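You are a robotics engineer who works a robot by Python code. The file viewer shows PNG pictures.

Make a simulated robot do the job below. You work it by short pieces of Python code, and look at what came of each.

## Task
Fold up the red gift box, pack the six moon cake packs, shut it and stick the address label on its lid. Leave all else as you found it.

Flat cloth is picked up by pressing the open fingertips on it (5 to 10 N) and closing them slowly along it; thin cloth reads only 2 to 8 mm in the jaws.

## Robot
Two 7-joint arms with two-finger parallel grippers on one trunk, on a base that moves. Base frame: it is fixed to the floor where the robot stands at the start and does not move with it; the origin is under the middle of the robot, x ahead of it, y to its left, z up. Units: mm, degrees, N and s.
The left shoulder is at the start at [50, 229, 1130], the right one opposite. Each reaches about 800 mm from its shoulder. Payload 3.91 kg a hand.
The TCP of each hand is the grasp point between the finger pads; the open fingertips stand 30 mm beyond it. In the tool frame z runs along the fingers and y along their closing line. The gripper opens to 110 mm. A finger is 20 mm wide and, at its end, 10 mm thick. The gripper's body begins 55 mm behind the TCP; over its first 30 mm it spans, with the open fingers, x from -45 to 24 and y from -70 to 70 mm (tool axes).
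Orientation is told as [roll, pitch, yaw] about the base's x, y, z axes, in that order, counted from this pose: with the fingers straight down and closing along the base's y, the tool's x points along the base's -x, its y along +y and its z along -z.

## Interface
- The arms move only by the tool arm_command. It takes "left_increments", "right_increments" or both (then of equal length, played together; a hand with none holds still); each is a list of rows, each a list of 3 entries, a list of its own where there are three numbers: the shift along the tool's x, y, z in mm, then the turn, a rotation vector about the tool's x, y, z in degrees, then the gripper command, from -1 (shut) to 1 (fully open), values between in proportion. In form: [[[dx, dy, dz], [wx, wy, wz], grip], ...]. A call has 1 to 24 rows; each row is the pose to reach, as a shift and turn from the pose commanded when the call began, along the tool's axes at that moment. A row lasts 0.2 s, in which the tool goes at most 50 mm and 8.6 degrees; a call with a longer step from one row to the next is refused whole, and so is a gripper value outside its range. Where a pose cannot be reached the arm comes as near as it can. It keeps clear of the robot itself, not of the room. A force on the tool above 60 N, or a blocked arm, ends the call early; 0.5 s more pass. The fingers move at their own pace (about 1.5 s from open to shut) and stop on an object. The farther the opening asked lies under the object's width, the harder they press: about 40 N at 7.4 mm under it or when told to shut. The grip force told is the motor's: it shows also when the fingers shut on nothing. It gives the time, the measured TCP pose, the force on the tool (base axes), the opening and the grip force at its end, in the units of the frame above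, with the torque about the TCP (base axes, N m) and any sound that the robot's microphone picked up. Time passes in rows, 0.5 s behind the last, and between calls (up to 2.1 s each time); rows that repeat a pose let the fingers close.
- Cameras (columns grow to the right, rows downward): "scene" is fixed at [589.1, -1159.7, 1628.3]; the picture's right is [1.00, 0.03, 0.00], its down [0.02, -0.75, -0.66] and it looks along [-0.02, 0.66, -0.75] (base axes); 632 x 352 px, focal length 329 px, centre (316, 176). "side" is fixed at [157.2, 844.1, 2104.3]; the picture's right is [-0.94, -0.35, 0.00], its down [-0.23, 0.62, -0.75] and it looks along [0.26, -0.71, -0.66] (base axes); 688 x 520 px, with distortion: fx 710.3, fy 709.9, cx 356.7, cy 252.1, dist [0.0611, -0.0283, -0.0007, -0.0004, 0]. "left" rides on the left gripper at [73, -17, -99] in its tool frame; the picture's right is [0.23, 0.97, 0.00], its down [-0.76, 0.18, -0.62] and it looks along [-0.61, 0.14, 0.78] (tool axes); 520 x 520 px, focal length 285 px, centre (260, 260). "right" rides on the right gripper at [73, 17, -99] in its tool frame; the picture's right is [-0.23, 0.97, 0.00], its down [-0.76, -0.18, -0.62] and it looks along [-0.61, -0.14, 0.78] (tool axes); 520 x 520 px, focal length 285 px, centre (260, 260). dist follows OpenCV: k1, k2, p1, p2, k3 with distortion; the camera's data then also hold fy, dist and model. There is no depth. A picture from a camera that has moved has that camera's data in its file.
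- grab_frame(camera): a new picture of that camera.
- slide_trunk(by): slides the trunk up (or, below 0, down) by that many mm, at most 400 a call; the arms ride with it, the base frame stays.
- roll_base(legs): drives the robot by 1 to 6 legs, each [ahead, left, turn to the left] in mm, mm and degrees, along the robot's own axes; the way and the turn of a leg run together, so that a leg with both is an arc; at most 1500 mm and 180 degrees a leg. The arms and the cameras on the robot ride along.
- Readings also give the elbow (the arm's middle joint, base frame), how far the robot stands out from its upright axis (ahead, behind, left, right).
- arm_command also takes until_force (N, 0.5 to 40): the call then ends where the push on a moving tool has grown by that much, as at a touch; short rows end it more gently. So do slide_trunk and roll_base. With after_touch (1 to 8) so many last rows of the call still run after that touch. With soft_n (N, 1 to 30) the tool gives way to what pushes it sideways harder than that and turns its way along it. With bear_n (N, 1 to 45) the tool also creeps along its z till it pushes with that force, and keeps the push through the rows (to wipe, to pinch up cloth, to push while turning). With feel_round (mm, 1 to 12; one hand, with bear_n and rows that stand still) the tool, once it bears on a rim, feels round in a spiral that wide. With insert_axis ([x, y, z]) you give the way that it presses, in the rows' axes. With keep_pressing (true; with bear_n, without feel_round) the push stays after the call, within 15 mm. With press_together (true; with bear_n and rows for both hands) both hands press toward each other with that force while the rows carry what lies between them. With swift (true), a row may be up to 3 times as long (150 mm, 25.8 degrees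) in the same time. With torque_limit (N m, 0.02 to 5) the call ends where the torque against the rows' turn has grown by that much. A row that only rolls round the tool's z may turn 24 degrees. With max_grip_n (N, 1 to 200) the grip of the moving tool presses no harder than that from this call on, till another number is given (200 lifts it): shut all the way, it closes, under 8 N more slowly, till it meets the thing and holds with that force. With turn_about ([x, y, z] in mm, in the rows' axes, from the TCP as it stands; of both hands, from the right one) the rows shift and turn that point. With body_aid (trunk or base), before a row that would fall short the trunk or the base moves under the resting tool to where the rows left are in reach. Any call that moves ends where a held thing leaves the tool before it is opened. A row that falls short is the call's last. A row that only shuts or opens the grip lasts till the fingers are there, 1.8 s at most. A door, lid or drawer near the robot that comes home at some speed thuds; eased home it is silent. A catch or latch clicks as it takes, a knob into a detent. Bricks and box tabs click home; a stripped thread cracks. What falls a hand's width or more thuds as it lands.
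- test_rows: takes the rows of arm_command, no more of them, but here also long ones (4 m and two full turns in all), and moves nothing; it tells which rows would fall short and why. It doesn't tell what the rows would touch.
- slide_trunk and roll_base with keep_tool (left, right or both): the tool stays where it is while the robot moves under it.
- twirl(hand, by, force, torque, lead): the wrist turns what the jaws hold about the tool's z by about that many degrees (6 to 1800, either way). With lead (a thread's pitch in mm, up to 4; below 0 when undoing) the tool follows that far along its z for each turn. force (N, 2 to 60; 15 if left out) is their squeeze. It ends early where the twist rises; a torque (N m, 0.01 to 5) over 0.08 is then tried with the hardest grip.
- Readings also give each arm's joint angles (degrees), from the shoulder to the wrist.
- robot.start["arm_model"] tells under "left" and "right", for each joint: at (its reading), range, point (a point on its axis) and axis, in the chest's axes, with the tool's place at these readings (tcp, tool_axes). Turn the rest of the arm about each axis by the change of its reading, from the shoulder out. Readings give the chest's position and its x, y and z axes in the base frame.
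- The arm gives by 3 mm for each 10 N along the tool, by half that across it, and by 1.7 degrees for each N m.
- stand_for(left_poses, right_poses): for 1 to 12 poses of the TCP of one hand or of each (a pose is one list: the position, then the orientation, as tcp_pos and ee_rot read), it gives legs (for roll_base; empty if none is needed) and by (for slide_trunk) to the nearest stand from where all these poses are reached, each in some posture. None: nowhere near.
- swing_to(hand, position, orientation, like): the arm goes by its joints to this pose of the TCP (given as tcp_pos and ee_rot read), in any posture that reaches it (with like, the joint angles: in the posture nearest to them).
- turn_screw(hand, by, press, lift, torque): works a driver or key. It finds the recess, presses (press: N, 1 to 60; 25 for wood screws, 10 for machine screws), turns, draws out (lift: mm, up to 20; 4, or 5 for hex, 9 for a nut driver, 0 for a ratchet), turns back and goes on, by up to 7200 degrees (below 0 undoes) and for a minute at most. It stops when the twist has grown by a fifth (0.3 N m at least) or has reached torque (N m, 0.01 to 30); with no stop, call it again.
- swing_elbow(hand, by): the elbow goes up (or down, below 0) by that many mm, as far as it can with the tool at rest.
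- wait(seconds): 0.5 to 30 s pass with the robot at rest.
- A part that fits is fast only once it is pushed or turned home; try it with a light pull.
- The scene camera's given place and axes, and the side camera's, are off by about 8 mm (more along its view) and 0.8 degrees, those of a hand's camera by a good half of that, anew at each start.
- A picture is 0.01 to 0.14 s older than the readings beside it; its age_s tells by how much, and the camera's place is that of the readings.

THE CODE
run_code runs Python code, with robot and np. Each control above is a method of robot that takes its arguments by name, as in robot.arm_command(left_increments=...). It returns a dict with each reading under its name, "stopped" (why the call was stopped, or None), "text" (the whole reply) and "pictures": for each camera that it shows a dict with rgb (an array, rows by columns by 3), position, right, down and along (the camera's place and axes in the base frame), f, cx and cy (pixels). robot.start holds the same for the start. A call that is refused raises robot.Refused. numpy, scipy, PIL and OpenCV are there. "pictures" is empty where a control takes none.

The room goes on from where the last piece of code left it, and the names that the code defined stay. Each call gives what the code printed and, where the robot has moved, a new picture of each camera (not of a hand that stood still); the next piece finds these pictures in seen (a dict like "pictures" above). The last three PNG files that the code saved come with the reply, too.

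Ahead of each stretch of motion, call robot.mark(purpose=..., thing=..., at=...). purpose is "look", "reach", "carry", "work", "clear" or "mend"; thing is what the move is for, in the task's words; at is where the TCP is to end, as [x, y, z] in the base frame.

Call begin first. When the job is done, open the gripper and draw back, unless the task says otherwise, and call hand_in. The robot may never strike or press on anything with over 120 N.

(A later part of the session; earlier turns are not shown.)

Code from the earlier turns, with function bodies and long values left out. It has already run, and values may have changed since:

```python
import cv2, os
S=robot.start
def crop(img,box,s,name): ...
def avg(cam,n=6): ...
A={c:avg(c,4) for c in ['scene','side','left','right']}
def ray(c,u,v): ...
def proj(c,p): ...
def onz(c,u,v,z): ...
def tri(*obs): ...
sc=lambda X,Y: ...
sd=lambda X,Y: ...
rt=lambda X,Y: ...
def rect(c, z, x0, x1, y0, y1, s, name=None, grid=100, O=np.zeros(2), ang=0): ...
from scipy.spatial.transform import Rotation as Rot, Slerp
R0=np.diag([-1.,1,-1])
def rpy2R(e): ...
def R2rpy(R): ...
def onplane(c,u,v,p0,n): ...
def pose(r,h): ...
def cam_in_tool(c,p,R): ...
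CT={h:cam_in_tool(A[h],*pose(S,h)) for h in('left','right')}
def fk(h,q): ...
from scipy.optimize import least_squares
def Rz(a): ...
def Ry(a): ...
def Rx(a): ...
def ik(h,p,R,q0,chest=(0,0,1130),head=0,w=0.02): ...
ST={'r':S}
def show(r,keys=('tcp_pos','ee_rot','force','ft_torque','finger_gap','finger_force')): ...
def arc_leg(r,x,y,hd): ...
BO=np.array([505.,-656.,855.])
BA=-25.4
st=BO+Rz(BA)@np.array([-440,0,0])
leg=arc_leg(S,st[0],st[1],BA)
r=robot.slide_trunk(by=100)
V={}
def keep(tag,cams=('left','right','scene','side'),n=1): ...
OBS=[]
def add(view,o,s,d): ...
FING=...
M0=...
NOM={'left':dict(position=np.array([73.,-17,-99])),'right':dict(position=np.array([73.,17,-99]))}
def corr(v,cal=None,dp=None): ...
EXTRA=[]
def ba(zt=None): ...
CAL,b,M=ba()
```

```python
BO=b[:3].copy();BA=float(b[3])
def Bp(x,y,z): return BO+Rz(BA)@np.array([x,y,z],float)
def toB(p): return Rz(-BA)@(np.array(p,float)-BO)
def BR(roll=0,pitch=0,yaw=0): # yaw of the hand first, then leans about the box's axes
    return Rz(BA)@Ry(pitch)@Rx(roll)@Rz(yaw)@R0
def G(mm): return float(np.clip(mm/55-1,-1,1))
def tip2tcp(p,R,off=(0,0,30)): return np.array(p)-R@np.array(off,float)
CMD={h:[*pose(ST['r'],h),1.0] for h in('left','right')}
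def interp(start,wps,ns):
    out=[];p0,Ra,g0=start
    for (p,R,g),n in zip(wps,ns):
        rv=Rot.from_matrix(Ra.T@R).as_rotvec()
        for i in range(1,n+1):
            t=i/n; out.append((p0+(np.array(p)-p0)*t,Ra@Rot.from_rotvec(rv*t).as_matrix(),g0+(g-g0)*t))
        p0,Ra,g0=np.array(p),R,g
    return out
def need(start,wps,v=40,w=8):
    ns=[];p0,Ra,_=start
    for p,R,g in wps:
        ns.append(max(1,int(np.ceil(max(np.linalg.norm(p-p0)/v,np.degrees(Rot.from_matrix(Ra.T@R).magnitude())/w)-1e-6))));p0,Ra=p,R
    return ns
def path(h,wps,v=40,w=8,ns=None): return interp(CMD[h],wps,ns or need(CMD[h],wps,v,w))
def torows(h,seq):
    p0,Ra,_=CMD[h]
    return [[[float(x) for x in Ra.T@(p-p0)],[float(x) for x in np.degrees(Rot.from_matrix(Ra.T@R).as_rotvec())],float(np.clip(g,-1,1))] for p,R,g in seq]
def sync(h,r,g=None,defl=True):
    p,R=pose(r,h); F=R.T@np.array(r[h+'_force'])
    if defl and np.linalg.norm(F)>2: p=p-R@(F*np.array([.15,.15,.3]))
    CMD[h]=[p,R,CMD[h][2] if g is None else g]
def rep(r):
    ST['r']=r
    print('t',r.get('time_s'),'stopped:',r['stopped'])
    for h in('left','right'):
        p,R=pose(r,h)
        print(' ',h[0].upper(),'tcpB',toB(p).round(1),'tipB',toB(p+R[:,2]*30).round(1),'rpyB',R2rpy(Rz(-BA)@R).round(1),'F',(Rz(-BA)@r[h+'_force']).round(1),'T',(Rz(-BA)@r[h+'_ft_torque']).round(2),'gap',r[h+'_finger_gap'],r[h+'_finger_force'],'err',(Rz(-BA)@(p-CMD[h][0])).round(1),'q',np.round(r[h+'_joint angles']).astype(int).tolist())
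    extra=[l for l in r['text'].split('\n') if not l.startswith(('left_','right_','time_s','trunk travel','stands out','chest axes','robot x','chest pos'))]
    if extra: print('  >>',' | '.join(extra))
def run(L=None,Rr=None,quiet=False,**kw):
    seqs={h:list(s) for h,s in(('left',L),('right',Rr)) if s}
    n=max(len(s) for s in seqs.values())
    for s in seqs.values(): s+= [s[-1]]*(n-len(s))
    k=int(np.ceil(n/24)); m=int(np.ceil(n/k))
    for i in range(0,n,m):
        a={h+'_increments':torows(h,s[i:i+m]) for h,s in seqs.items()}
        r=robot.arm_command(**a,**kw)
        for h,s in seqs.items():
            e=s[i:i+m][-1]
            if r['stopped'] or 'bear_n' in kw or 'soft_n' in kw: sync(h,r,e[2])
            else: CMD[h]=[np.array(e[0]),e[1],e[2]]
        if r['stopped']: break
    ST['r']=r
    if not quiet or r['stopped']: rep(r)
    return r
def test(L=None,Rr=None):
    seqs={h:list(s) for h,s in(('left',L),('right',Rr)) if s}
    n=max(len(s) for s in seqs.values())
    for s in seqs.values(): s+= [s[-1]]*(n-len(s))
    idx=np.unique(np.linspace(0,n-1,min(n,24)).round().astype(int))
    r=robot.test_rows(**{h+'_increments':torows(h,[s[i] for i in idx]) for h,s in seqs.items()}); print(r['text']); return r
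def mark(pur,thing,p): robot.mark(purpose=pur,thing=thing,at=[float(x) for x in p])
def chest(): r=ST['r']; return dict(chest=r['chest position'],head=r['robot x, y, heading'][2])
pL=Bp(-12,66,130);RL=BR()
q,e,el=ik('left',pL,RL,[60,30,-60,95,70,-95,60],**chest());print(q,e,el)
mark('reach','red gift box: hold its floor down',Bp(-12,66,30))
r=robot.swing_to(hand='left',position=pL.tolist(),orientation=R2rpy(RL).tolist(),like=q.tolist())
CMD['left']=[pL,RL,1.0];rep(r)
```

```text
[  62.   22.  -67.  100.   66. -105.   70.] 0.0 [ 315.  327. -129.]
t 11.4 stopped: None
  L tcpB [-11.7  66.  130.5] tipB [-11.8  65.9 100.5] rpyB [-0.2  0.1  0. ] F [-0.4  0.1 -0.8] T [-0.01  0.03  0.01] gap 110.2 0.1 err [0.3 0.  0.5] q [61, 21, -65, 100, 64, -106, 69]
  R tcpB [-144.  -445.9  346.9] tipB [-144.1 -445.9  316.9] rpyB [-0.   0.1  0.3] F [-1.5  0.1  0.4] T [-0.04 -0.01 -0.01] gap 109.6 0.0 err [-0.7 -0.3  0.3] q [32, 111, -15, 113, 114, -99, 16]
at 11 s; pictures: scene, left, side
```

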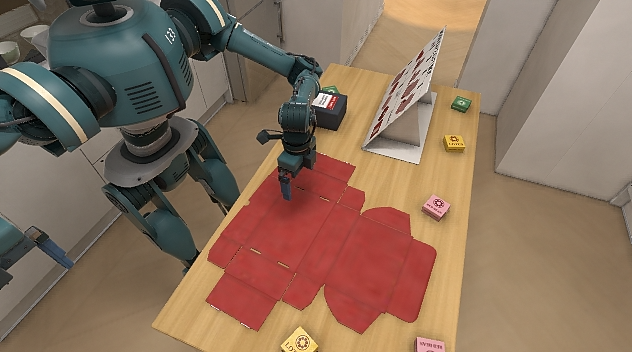

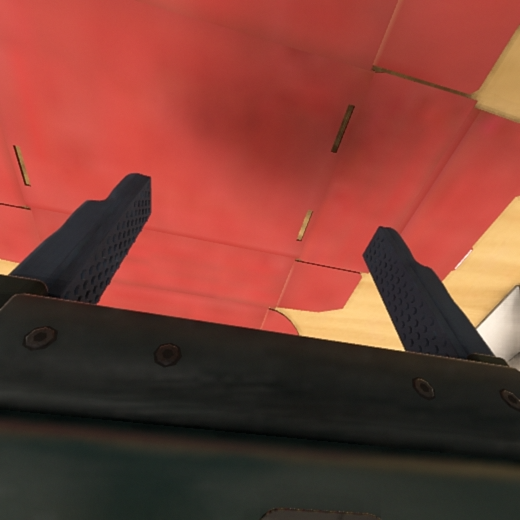

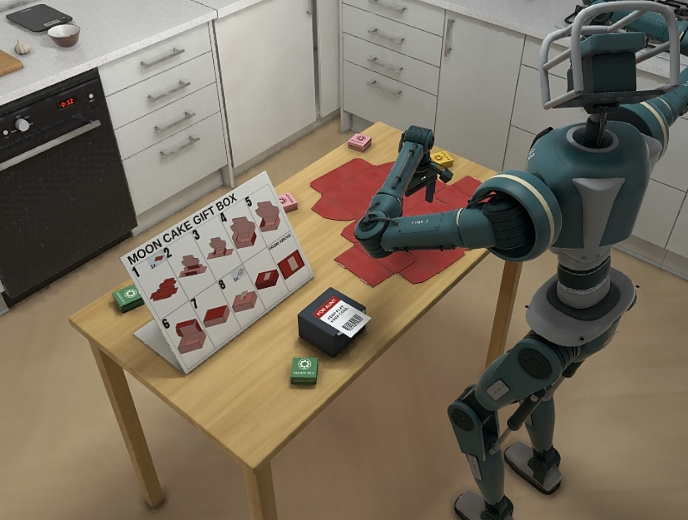

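```python
keep('b',cams=('left','scene','side'),n=3)
r=run(L=path('left',[(Bp(-12,66,60),RL,G(75)),(Bp(-12,66,40),RL,G(70))],ns=[3,2]))
r=run(L=[(Bp(-12,66,40),RL,G(70))]*3,bear_n=20,keep_pressing=True)
RR=BR(yaw=90,pitch=-2.3); print(Rz(-BA)@RR)
pR=tip2tcp(Bp(-160,-52,45),RR,(0,55,30))
q,e,el=ik('right',pR,RR,[51,23,-74,114,57,-102,-9],**chest());print(q,e,el)
```

```text
t 13.1 stopped: None
  L tcpB [-10.9  66.6  40. ] tipB [-11.   66.6  10. ] rpyB [-0.   0.3  0. ] F [-0.1  0.3  0.7] T [-0.    0.01  0.04] gap 69.9 0.2 err [ 1.1  0.6 -0. ] q [56, 22, -74, 93, 59, -94, 66]
  R tcpB [-144.  -445.9  346.9] tipB [-144.1 -445.9  316.9] rpyB [-0.   0.1  0.3] F [ 0.3 -0.4  0.1] T [-0.03  0.03 -0.01] gap 109.6 0.1 err [-0.7 -0.3  0.3] q [32, 111, -15, 113, 114, -99, 16]
  >> left joints allow a turn about the tool's z of: [240.0, -130.0]
t 14.0 stopped: None
  L tcpB [-11.6  65.8  34.1] tipB [-11.5  65.8   4.1] rpyB [-0.  -0.1  0. ] F [-3.5  3.9 19.9] T [ 0.16  0.12 -0.01] gap 69.9 0.0 err [-0.5  0.6  6. ] q [56, 21, -74, 93, 58, -93, 66]
  R tcpB [-144.7 -446.6  348. ] tipB [-144.7 -446.6  318. ] rpyB [0.  0.  0.3] F [-0.3 -0.  -0.1] T [-0.02  0.01  0.02] gap 109.6 0.1 err [-1.4 -1.1  1.4] q [32, 111, -15, 113, 114, -99, 16]
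  >> left joints allow a turn about the tool's z of: [240.0, -140.0]
[[-2.36206306e-16 -9.99194395e-01  4.01317925e-02]
 [-1.00000000e+00  2.20982383e-16 -4.56109671e-19]
 [-8.91104802e-18 -4.01317925e-02 -9.99194395e-01]]
[  52.   26.  -73.  118.   56. -103.   -8.] 0.0 [ 278. -349. -173.]
at 14 s; pictures: scene, left, side
```

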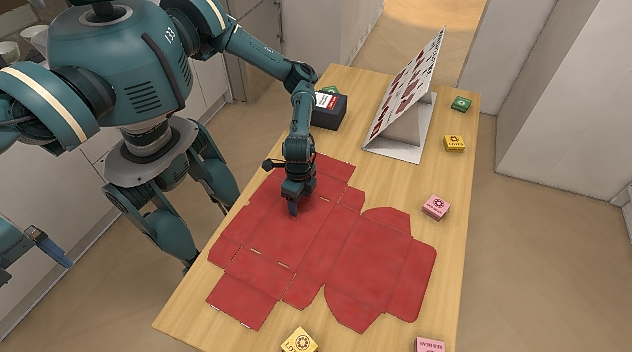

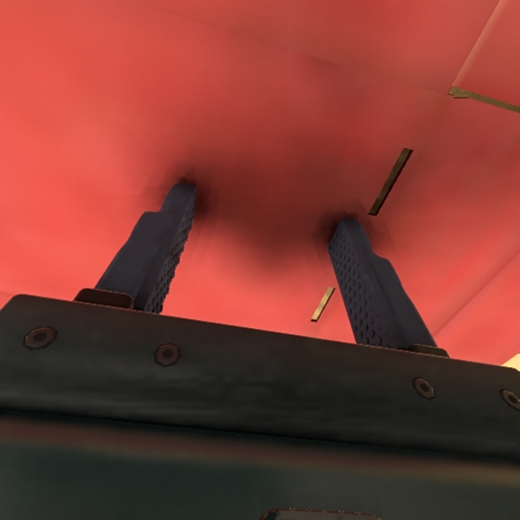

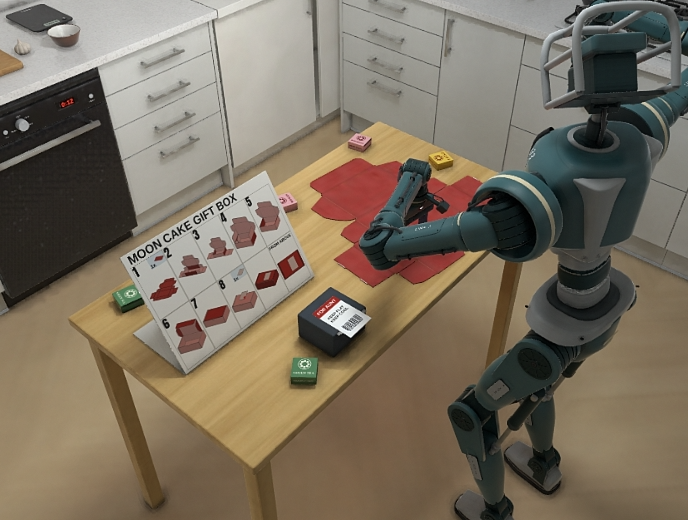

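```python
keep('c',cams=('left',),n=3)
pR=tip2tcp(Bp(-162,-54,62),RR,(0,55,30))
mark('reach','red gift box: front wall',tip2tcp(Bp(-158,-54,3),RR,(0,55,30)))
r=robot.swing_to(hand='right',position=pR.tolist(),orientation=R2rpy(RR).tolist(),like=q.tolist())
CMD['right']=[pR,RR,1.0];rep(r)
keep('d',n=3)
crop(V['bleft']['rgb'],(260,40,520,340),4,'a.png')
crop(V['cleft']['rgb'],(260,60,520,340),4,'b.png')
crop(V['dright']['rgb'],(0,0,520,380),2.5,'c.png')
```

```text
t 18.0 stopped: None
  L tcpB [-11.6  65.8  34. ] tipB [-11.5  65.8   4. ] rpyB [-0.  -0.1  0. ] F [-3.4  4.3 19.8] T [ 0.1   0.14 -0.01] gap 69.9 0.0 err [-0.5  0.6  5.9] q [56, 21, -74, 93, 58, -93, 66]
  R tcpB [-109.9  -54.4   95.1] tipB [-108.7  -54.4   65.1] rpyB [-2.4 -0.1 89.9] F [ 0.1 -1.1  0. ] T [0. 0. 0.] gap 109.6 0.1 err [-1.7 -0.4  0.9] q [57, 28, -76, 120, 61, -102, -4]
at 18 s; pictures: scene, right, side, a.png, b.png, c.png
```

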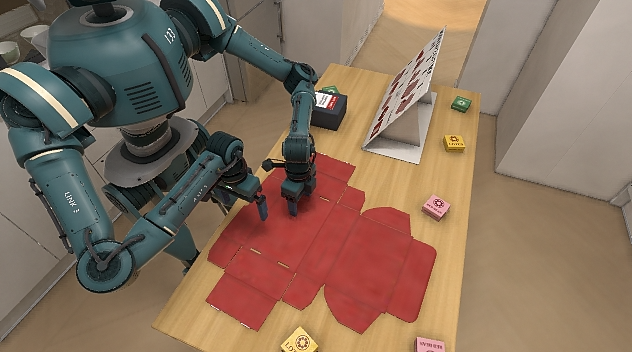

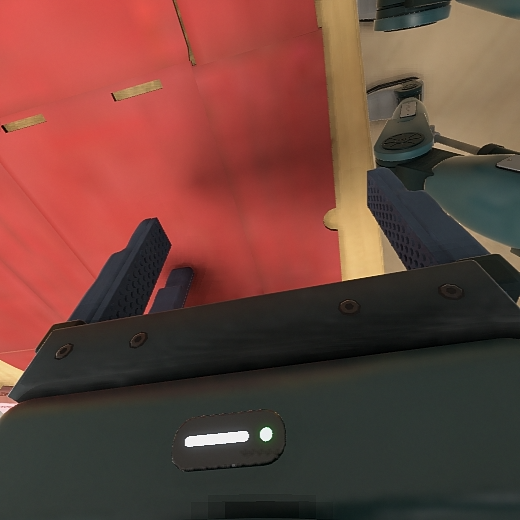

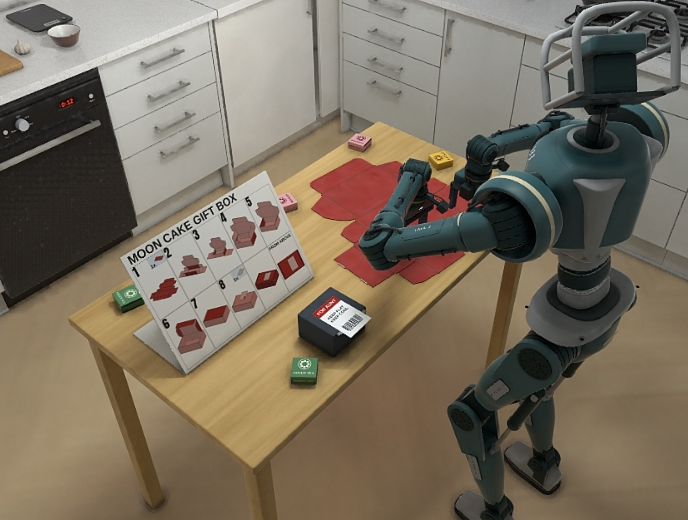

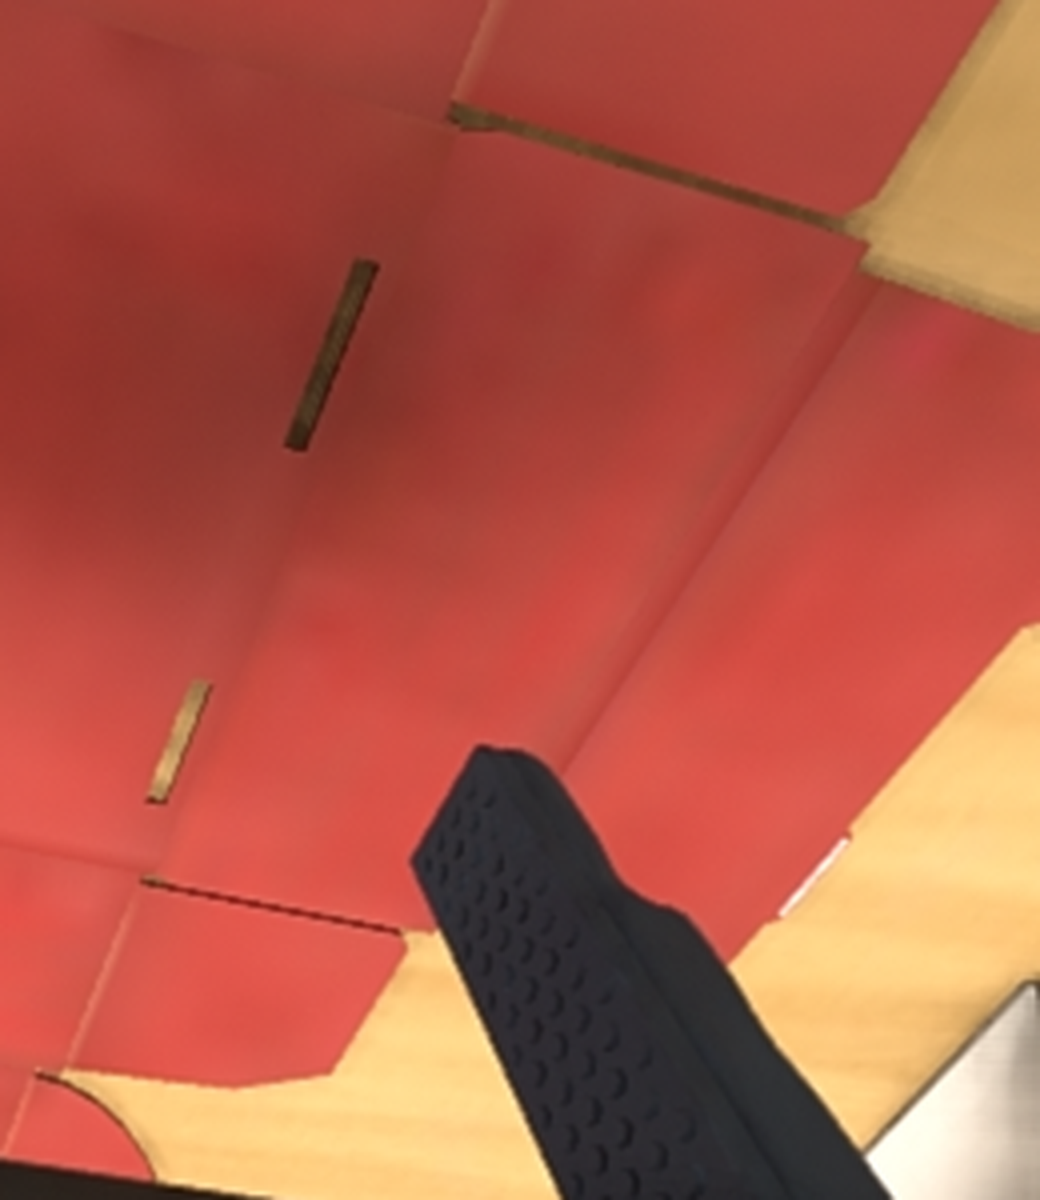

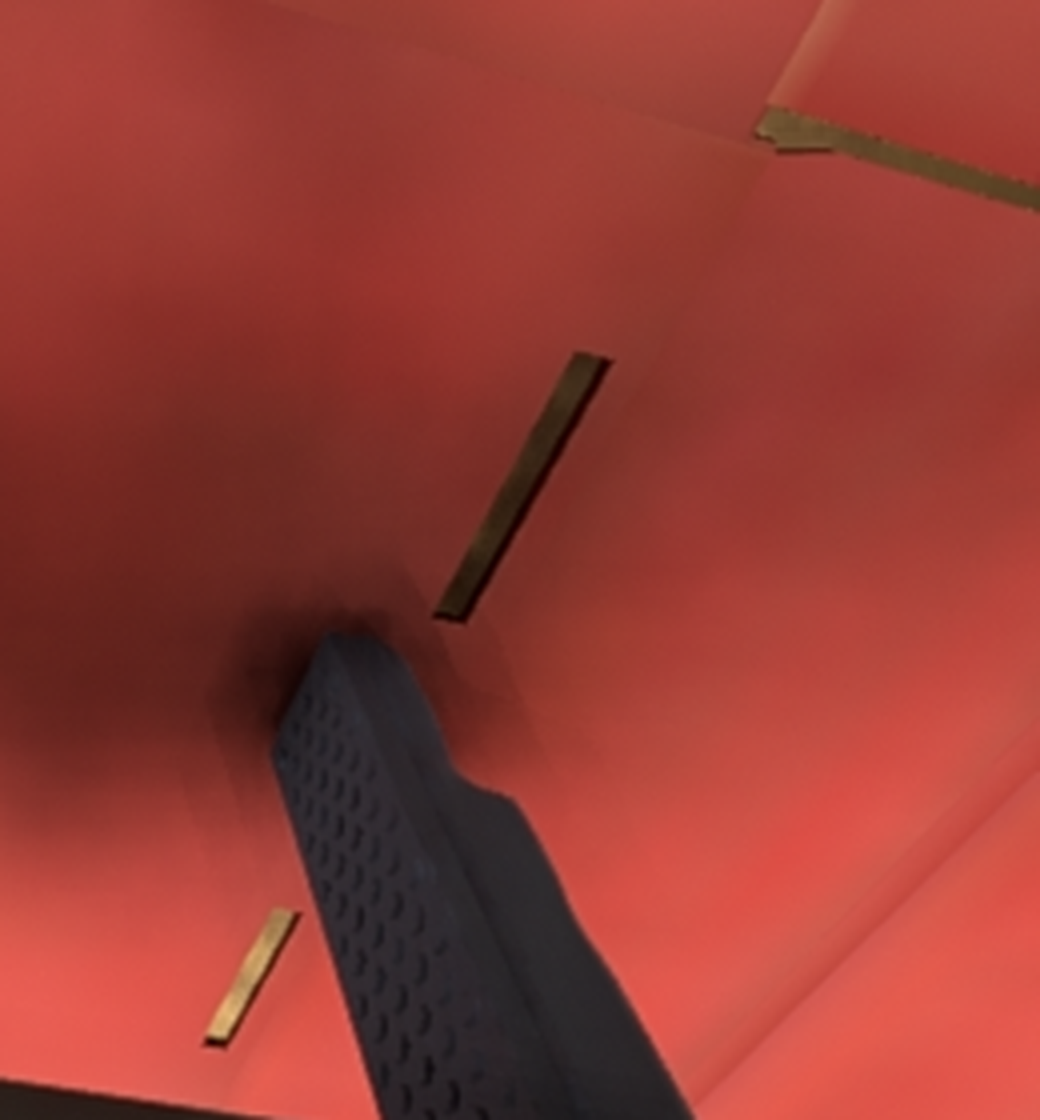

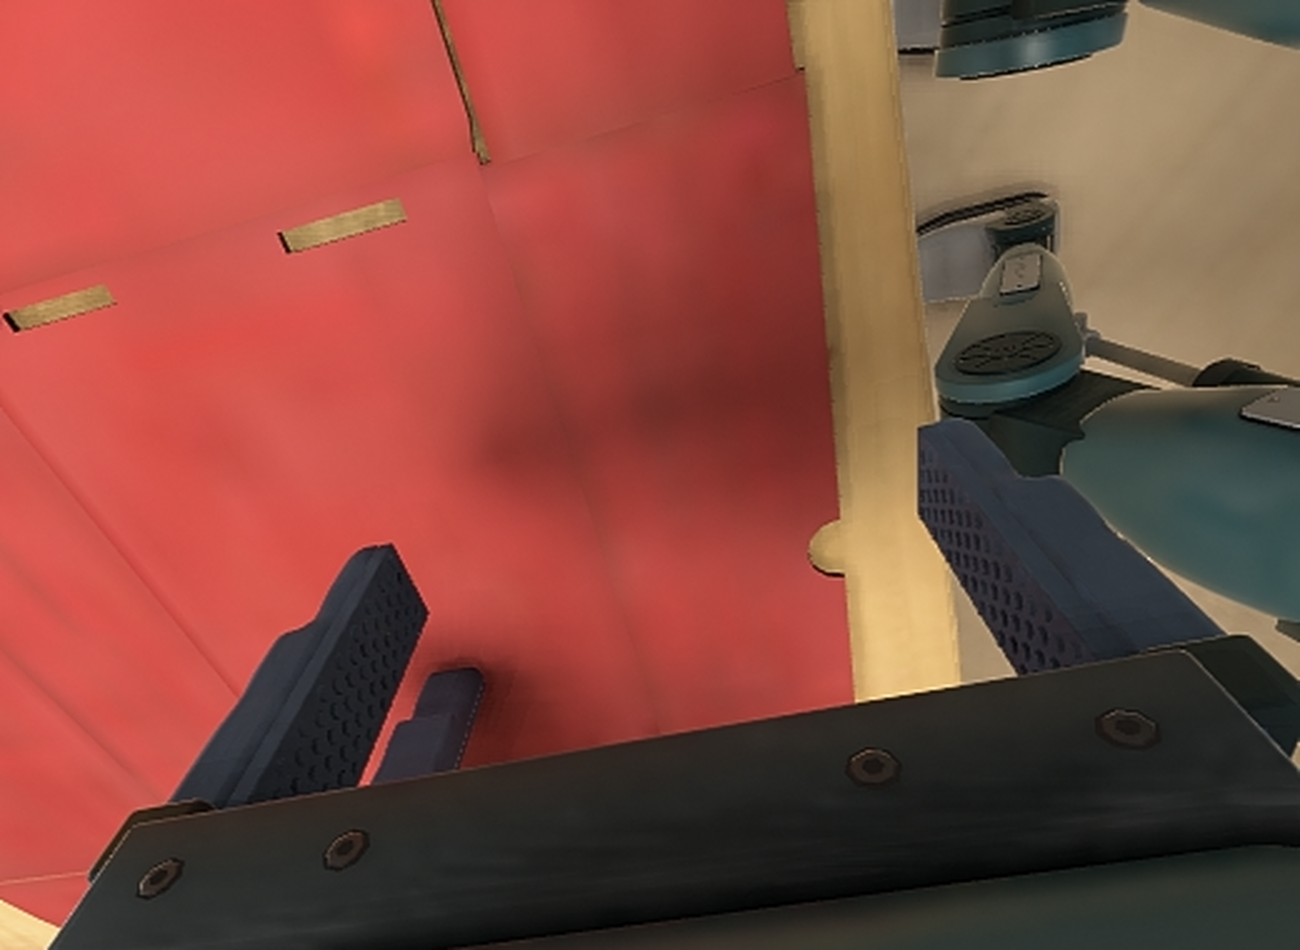

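```python
add('bleft',(260,40),4,dict(slotF_L=(332,355),slotB_L=(179,742),outF_L=(868,245),slitF_L=(452,113),slitB_L=(142,880),earBt_L=(331,1074),vee_L=(36,1074)))
add('cleft',(260,60),4,dict(slotF_L=(523,488),slotB_L=(252,978),slitF_L=(762,122)))
add('dright',(0,0),2.5,dict(slotF_R=(342,226),slotB_R=(60,308),slitF_R=(485,163),wallF_R=(805,69)))
CAL1,b1,M1=ba()
CAL2,b2,M2=ba(zt=853.2)
```

```text
rms 0.24383602686994835 pose [ 505.61 -663.17  848.93  -25.36] sd [0.45 0.35 0.58 0.07]
left [-3.23 -2.05  8.65  0.07 -0.04 -0.27]
right [-0.42  3.71 -2.98 -0.05  0.    0.23]
scene [-0.45  4.69  6.68 -0.47 -0.33 -0.39]
side [ 3.06  4.2  -4.58 -0.16  0.04 -0.51]
{'inF': (np.float64(-72.9), np.float64(277.8)), 'inB': (np.float64(73.2), np.float64(278.1)), 'slotF': (np.float64(-41.9), np.float64(117.1)), 'slotB': (np.float64(41.9), np.float64(116.9)), 'outF': (np.float64(-79.7), np.float64(199.0)), 'outB': (np.float64(80.1), np.float64(199.0)), 'earBt': (np.float64(136.0), np.float64(194.5)), 'earFt': (np.float64(-135.3), np.float64(195.0)), 'earFc': (np.float64(-148.6), np.float64(169.9)), 'dustB': (np.float64(222.8), np.float64(177.6)), 'dustA': (np.float64(278.6), np.float64(177.3)), 'slitB': (np.float64(81.6), np.float64(120.9)), 'slitF': (np.float64(-80.3), np.float64(120.8)), 'vee': (np.float64(156.3), np.float64(113.1)), 'lidc': (np.float64(308.4), np.float64(112.6)), 'wallF': (np.float64(-153.3), np.float64(120.6))}
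finger res [ 0.7 -1.3  0.3  0.8  0.4 -1.1 -1.   1.5 -0.3 -0.7  0.3  1.1 -0.2 -1.2
 -0.1  1.1]
rms 0.26080311431687714 pose [ 504.21 -663.07  852.29  -25.35] sd [0.4  0.35 0.27 0.07]
left [-3.29 -1.84  7.69  0.06 -0.02 -0.26]
right [-0.49  3.9  -3.97 -0.1   0.02  0.23]
scene [-1.81  3.54  8.52 -0.43 -0.35 -0.39]
side [ 4.86  2.34  0.45 -0.14  0.04 -0.52]
{'inF': (np.float64(-72.4), np.float64(276.5)), 'inB': (np.float64(73.0), np.float64(276.8)), 'slotF': (np.float64(-41.5), np.float64(116.6)), 'slotB': (np.float64(41.5), np.float64(116.4)), 'outF': (np.float64(-79.0), np.float64(198.0)), 'outB': (np.float64(79.9), np.float64(198.0)), 'earBt': (np.float64(135.4), np.float64(193.5)), 'earFt': (np.float64(-134.4), np.float64(194.1)), 'earFc': (np.float64(-147.7), np.float64(169.1)), 'dustB': (np.float64(221.8), np.float64(176.7)), 'dustA': (np.float64(277.4), np.float64(176.5)), 'slitB': (np.float64(81.3), np.float64(120.4)), 'slitF': (np.float64(-79.6), np.float64(120.2)), 'vee': (np.float64(155.4), np.float64(112.7)), 'lidc': (np.float64(307.0), np.float64(112.1)), 'wallF': (np.float64(-152.2), np.float64(120.1))}
finger res [ 1.6 -1.1  1.   0.7 -0.5 -1.3 -1.6  1.1  0.4 -1.   0.9  0.6 -0.9 -1.2
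 -0.8  0.9]
at 18 s; pictures: none, as the robot has not moved
```

```python
CAL=CAL2;M=M2;BO=b2[:3].copy();BO[2]=853.0;BA=float(b2[3])
def rB(v,z,x0,x1,y0,y1,s,name,grid=10,gain=1):
    c=corr(V[v] if isinstance(v,str) else v)
    if gain!=1:
        g=c['rgb'].astype(np.float32); m=cv2.GaussianBlur(g,(0,0),6); c['rgb']=np.clip(m+(g-m)*gain,0,255).astype(np.uint8)
    return rect(c,BO[2]+z,x0,x1,y0,y1,s,name,grid=grid,O=BO[:2],ang=BA)
rB('dright',0,-185,-20,-150,20,6,'a.png',gain=3)
rB('bleft',0,-110,170,60,290,4.5,'b.png',gain=4)
rB('aleft',0,60,390,-200,200,3.2,'c.png',grid=20,gain=3)
```

```text
at 18 s; pictures: a.png, b.png, c.png
```

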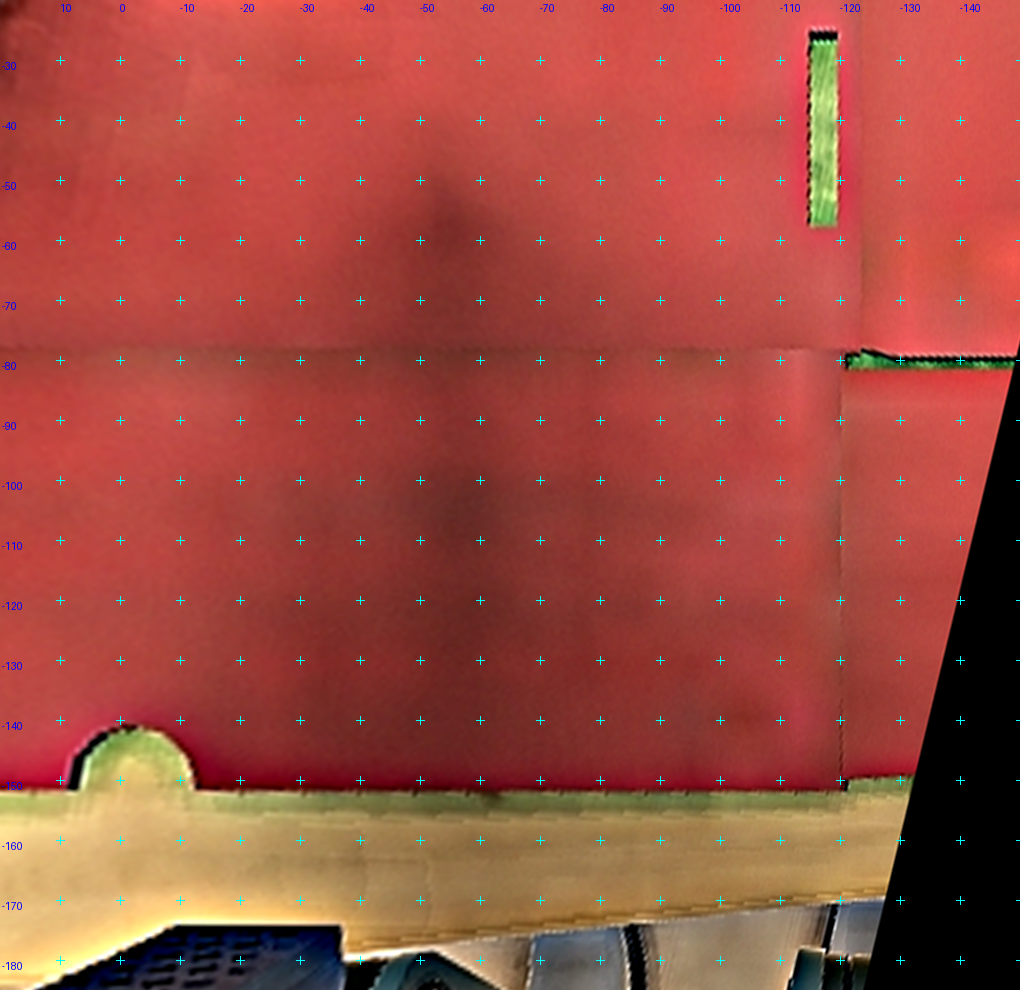

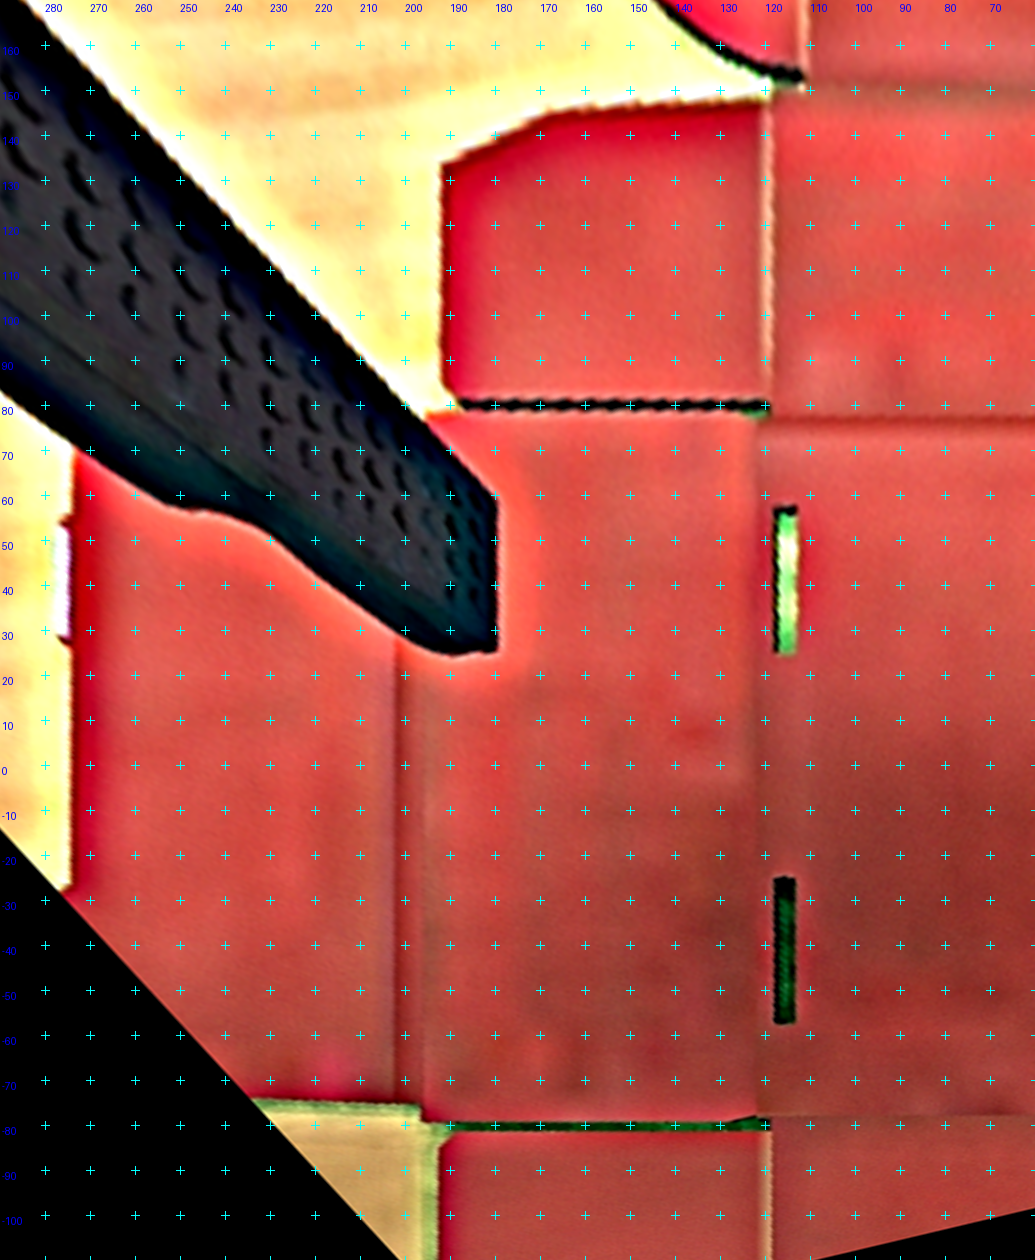

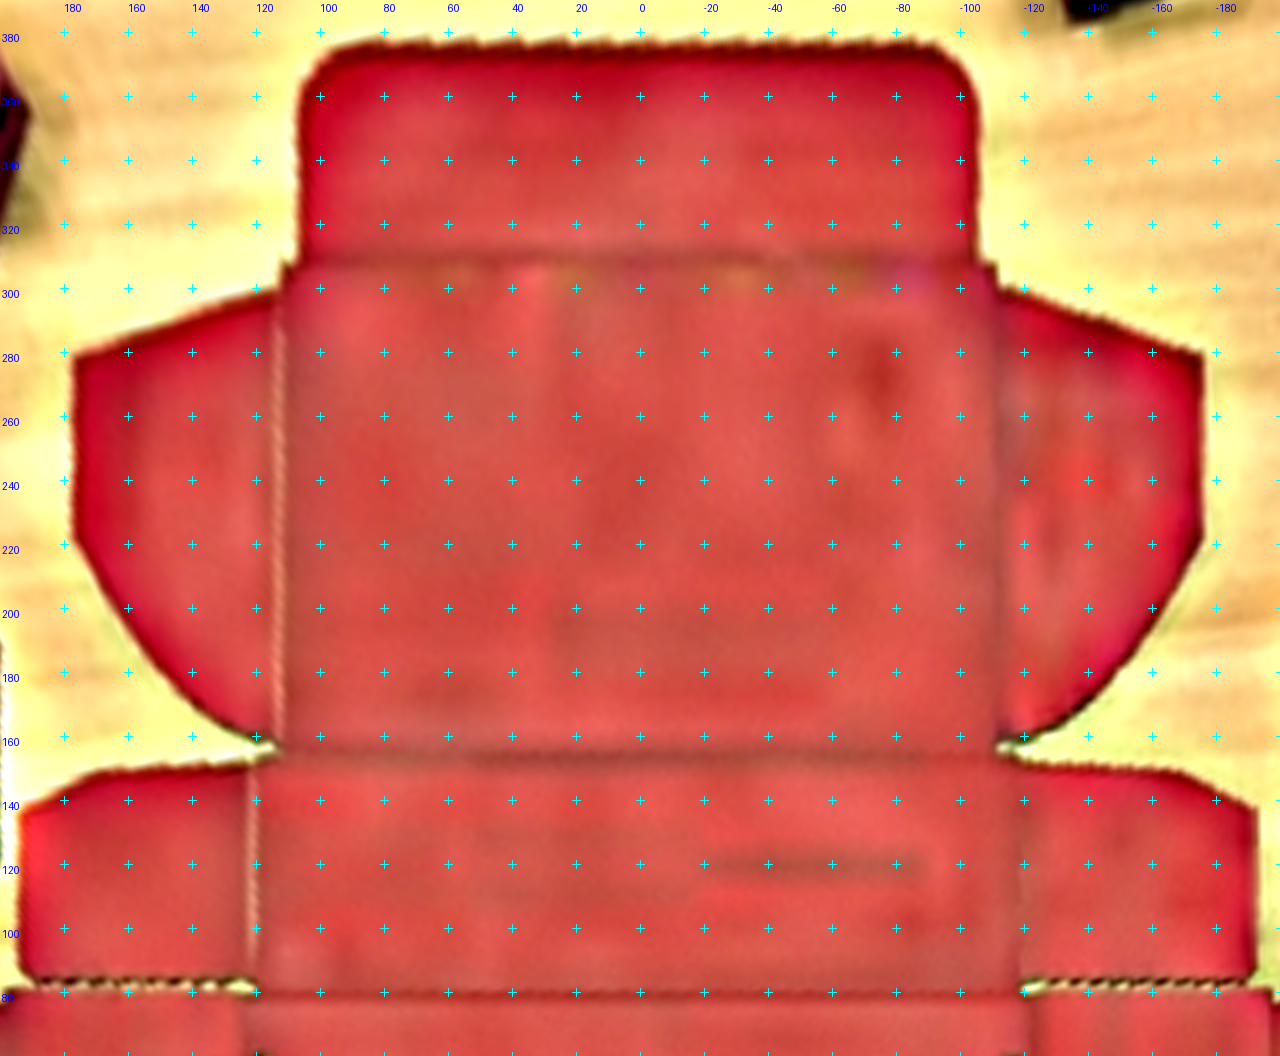

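```python
NEAR=(0,55,30)
def padpose(x,y,z,R,off): return tip2tcp(Bp(x,y,z),R,off)
r=run(Rr=path('right',[(padpose(-156,-54,20,RR,NEAR),RR,1),(padpose(-156,-54,5,RR,NEAR),RR,1)],ns=[2,2]),quiet=True)
r=run(Rr=path('right',[(padpose(-156,-54,-7,RR,NEAR),RR,1)],ns=[8]),until_force=3)
p,R=pose(r,'right');print('pad',toB(p+R@np.array(NEAR)).round(1))
```

```text
t 21.2 stopped: stopped in row 7 (right hand): the force on the tool changed by as much as was asked; the commanded pose now lies on the row's line, as far along as the tool got
  L tcpB [-8.8 66.  30.2] tipB [-8.8 66.   0.2] rpyB [ 0.  -0.1 -0. ] F [-2.4  4.5 19.5] T [0.09 0.12 0.02] gap 69.9 0.1 err [-0.5  0.5  5.9] q [56, 21, -74, 93, 58, -93, 66]
  R tcpB [-102.2  -54.4   30.7] tipB [-101.   -54.4    0.7] rpyB [-2.2 -0.1 89.8] F [ 0.1 -1.6  1.1] T [-0.05  0.04  0.06] gap 109.5 0.0 err [0. 0. 0.] q [52, 28, -81, 114, 54, -94, -8]
  >> right joints allow a turn about the tool's z of: [200.0, -180.0] | stopped in row 7 (right hand): the force on the tool changed by as much as was asked; the commanded pose now lies on the row's line, as far along as the tool got
pad [-156.   -54.1   -1.4]
at 21 s; pictures: scene, right, side
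```

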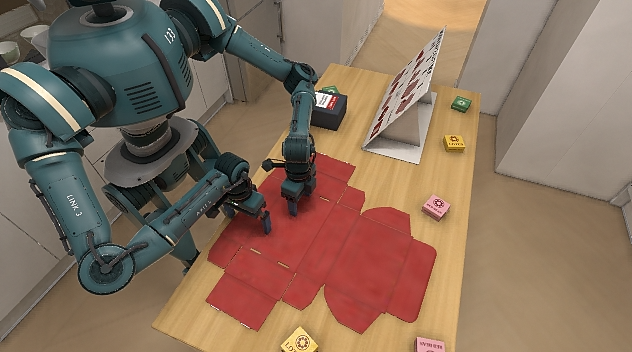

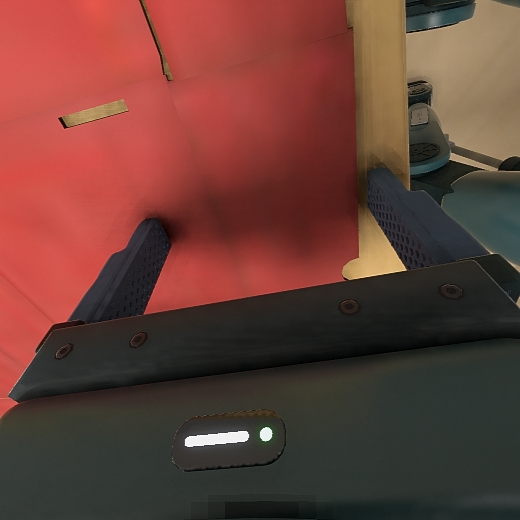

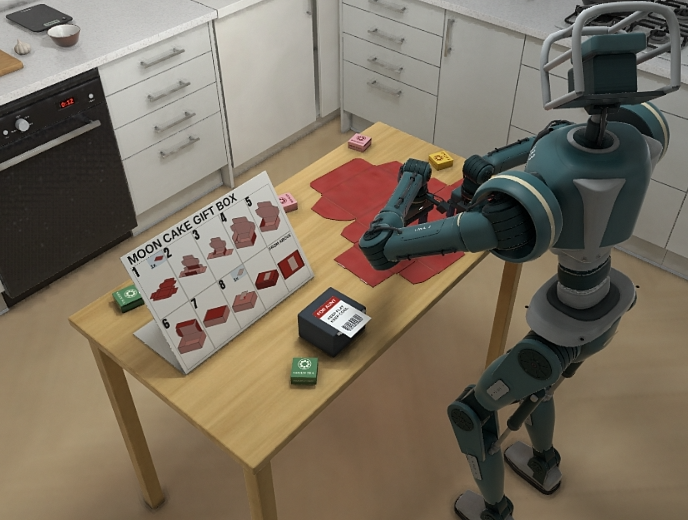

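```python
keep('e',cams=('right',),n=3)
mark('work','red gift box: fold the front wall up',padpose(-45,-54,50,RR,NEAR))
r=run(Rr=path('right',[(padpose(-148,-54,-2.0,RR,NEAR),RR,1)],ns=[3]))
p,R=pose(r,'right');print('pad',toB(p+R@np.array(NEAR)).round(1))
```

```text
t 22.2 stopped: None
  L tcpB [-8.4 65.8 30.3] tipB [-8.3 65.8  0.3] rpyB [-0.  -0.2  0.1] F [-0.5  2.7 18.2] T [0.24 0.1  0.09] gap 70.0 0.0 err [-0.   0.3  6. ] q [56, 21, -74, 93, 58, -93, 66]
  R tcpB [-96.7 -53.4  29.2] tipB [-95.6 -53.5  -0.8] rpyB [-2.   0.3 90.2] F [-5.7 -0.6  0.6] T [-0.04  0.2   0.08] gap 109.6 0.1 err [-2.4  0.7 -1. ] q [52, 28, -80, 113, 54, -94, -9]
  >> right joints allow a turn about the tool's z of: [200.0, -180.0]
pad [-150.6  -53.7   -2.7]
at 22 s; pictures: scene, right, side
```

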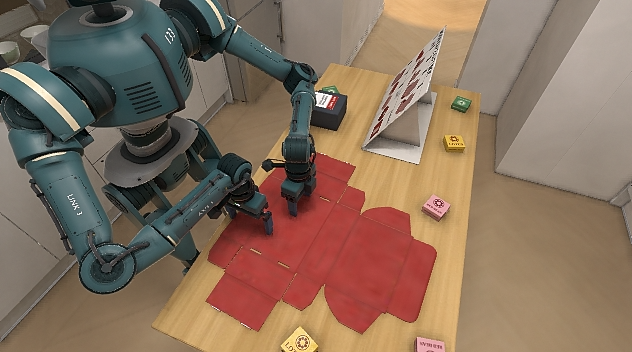

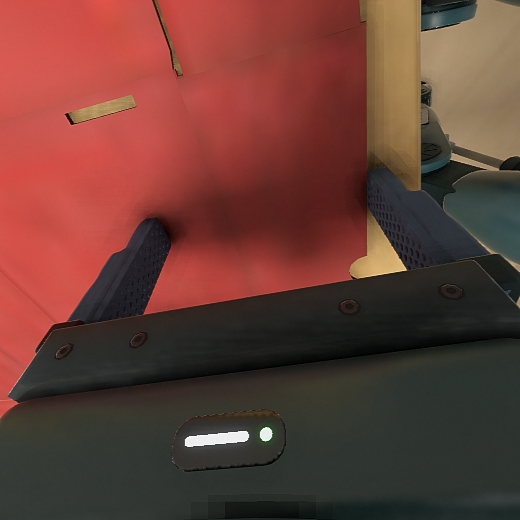

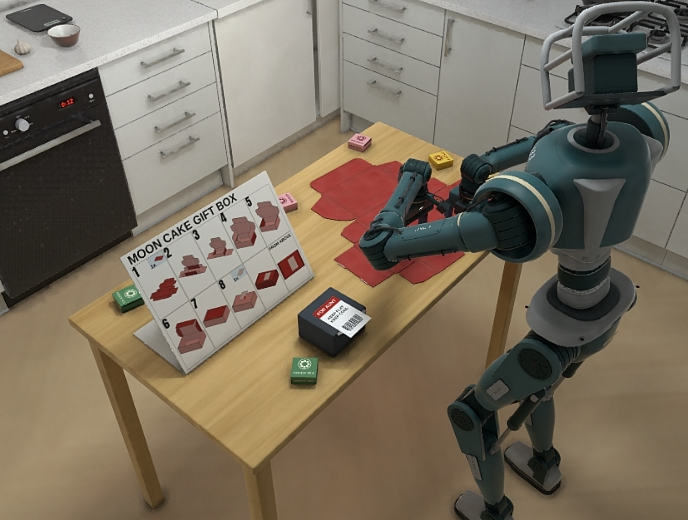

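```python
def frontpt(th,rad): return (-78-rad*np.cos(np.radians(th)),-0.75+rad*np.sin(np.radians(th)))
seq=[]
for th,rad,pit,rol in [(5,69.5,-4,0),(13,69,-8,0),(22,68,-12,0),(32,66.5,-14,0),(42,64.5,-14,2),(52,62,-12,4),(62,60,-9,6)]:
    x,z=frontpt(th,rad);R=BR(yaw=90,pitch=pit,roll=rol); seq.append((padpose(x,-54,z-1.2,R,NEAR),R,1))
test(Rr=seq)
r=run(Rr=seq)
```

```text
every row is in reach
t 24.0 stopped: None
  L tcpB [-8.3 65.8 29.5] tipB [-8.1 65.8 -0.5] rpyB [ 0.  -0.3  0.1] F [-0.5  1.4 19.9] T [0.16 0.09 0.14] gap 70.0 0.1 err [0.1 0.2 5.2] q [56, 21, -74, 93, 58, -93, 66]
  R tcpB [-56.2 -56.2  87.7] tipB [-51.4 -53.2  58.2] rpyB [-9.3 -5.7 91.2] F [ 0.4 -0.8 -0.5] T [-0.03 -0.01  0.  ] gap 109.6 0.0 err [ 0.3  0.9 -1.4] q [57, 31, -74, 117, 56, -92, -12]
  >> right joints allow a turn about the tool's z of: [210.0, -170.0]
at 24 s; pictures: scene, right, side
```

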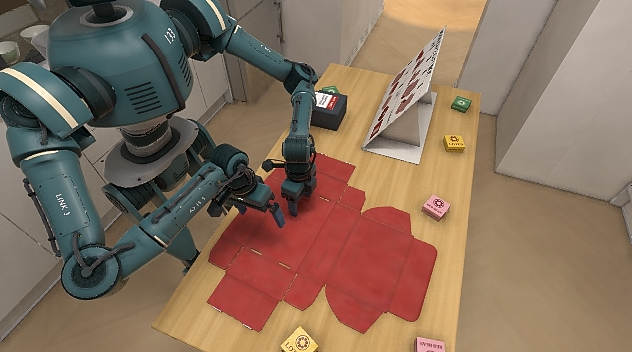

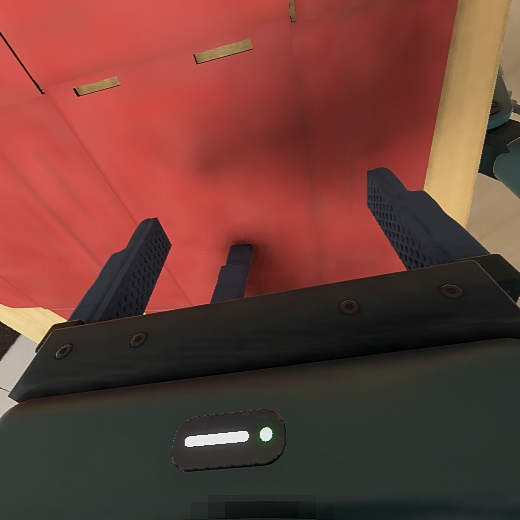

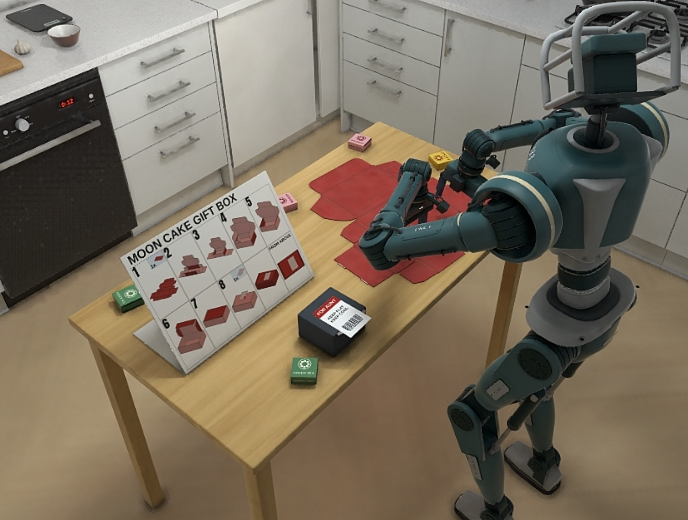

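```python
keep('f',n=3)
rB('fright',0,-185,-20,-150,20,5,'a.png',gain=2)
rB('fscene',0,-180,400,-300,300,2,'b.png',grid=50)
rB('fleft',0,-110,100,0,200,4.5,'c.png',gain=2)
```

```text
at 24 s; pictures: a.png, b.png, c.png
```

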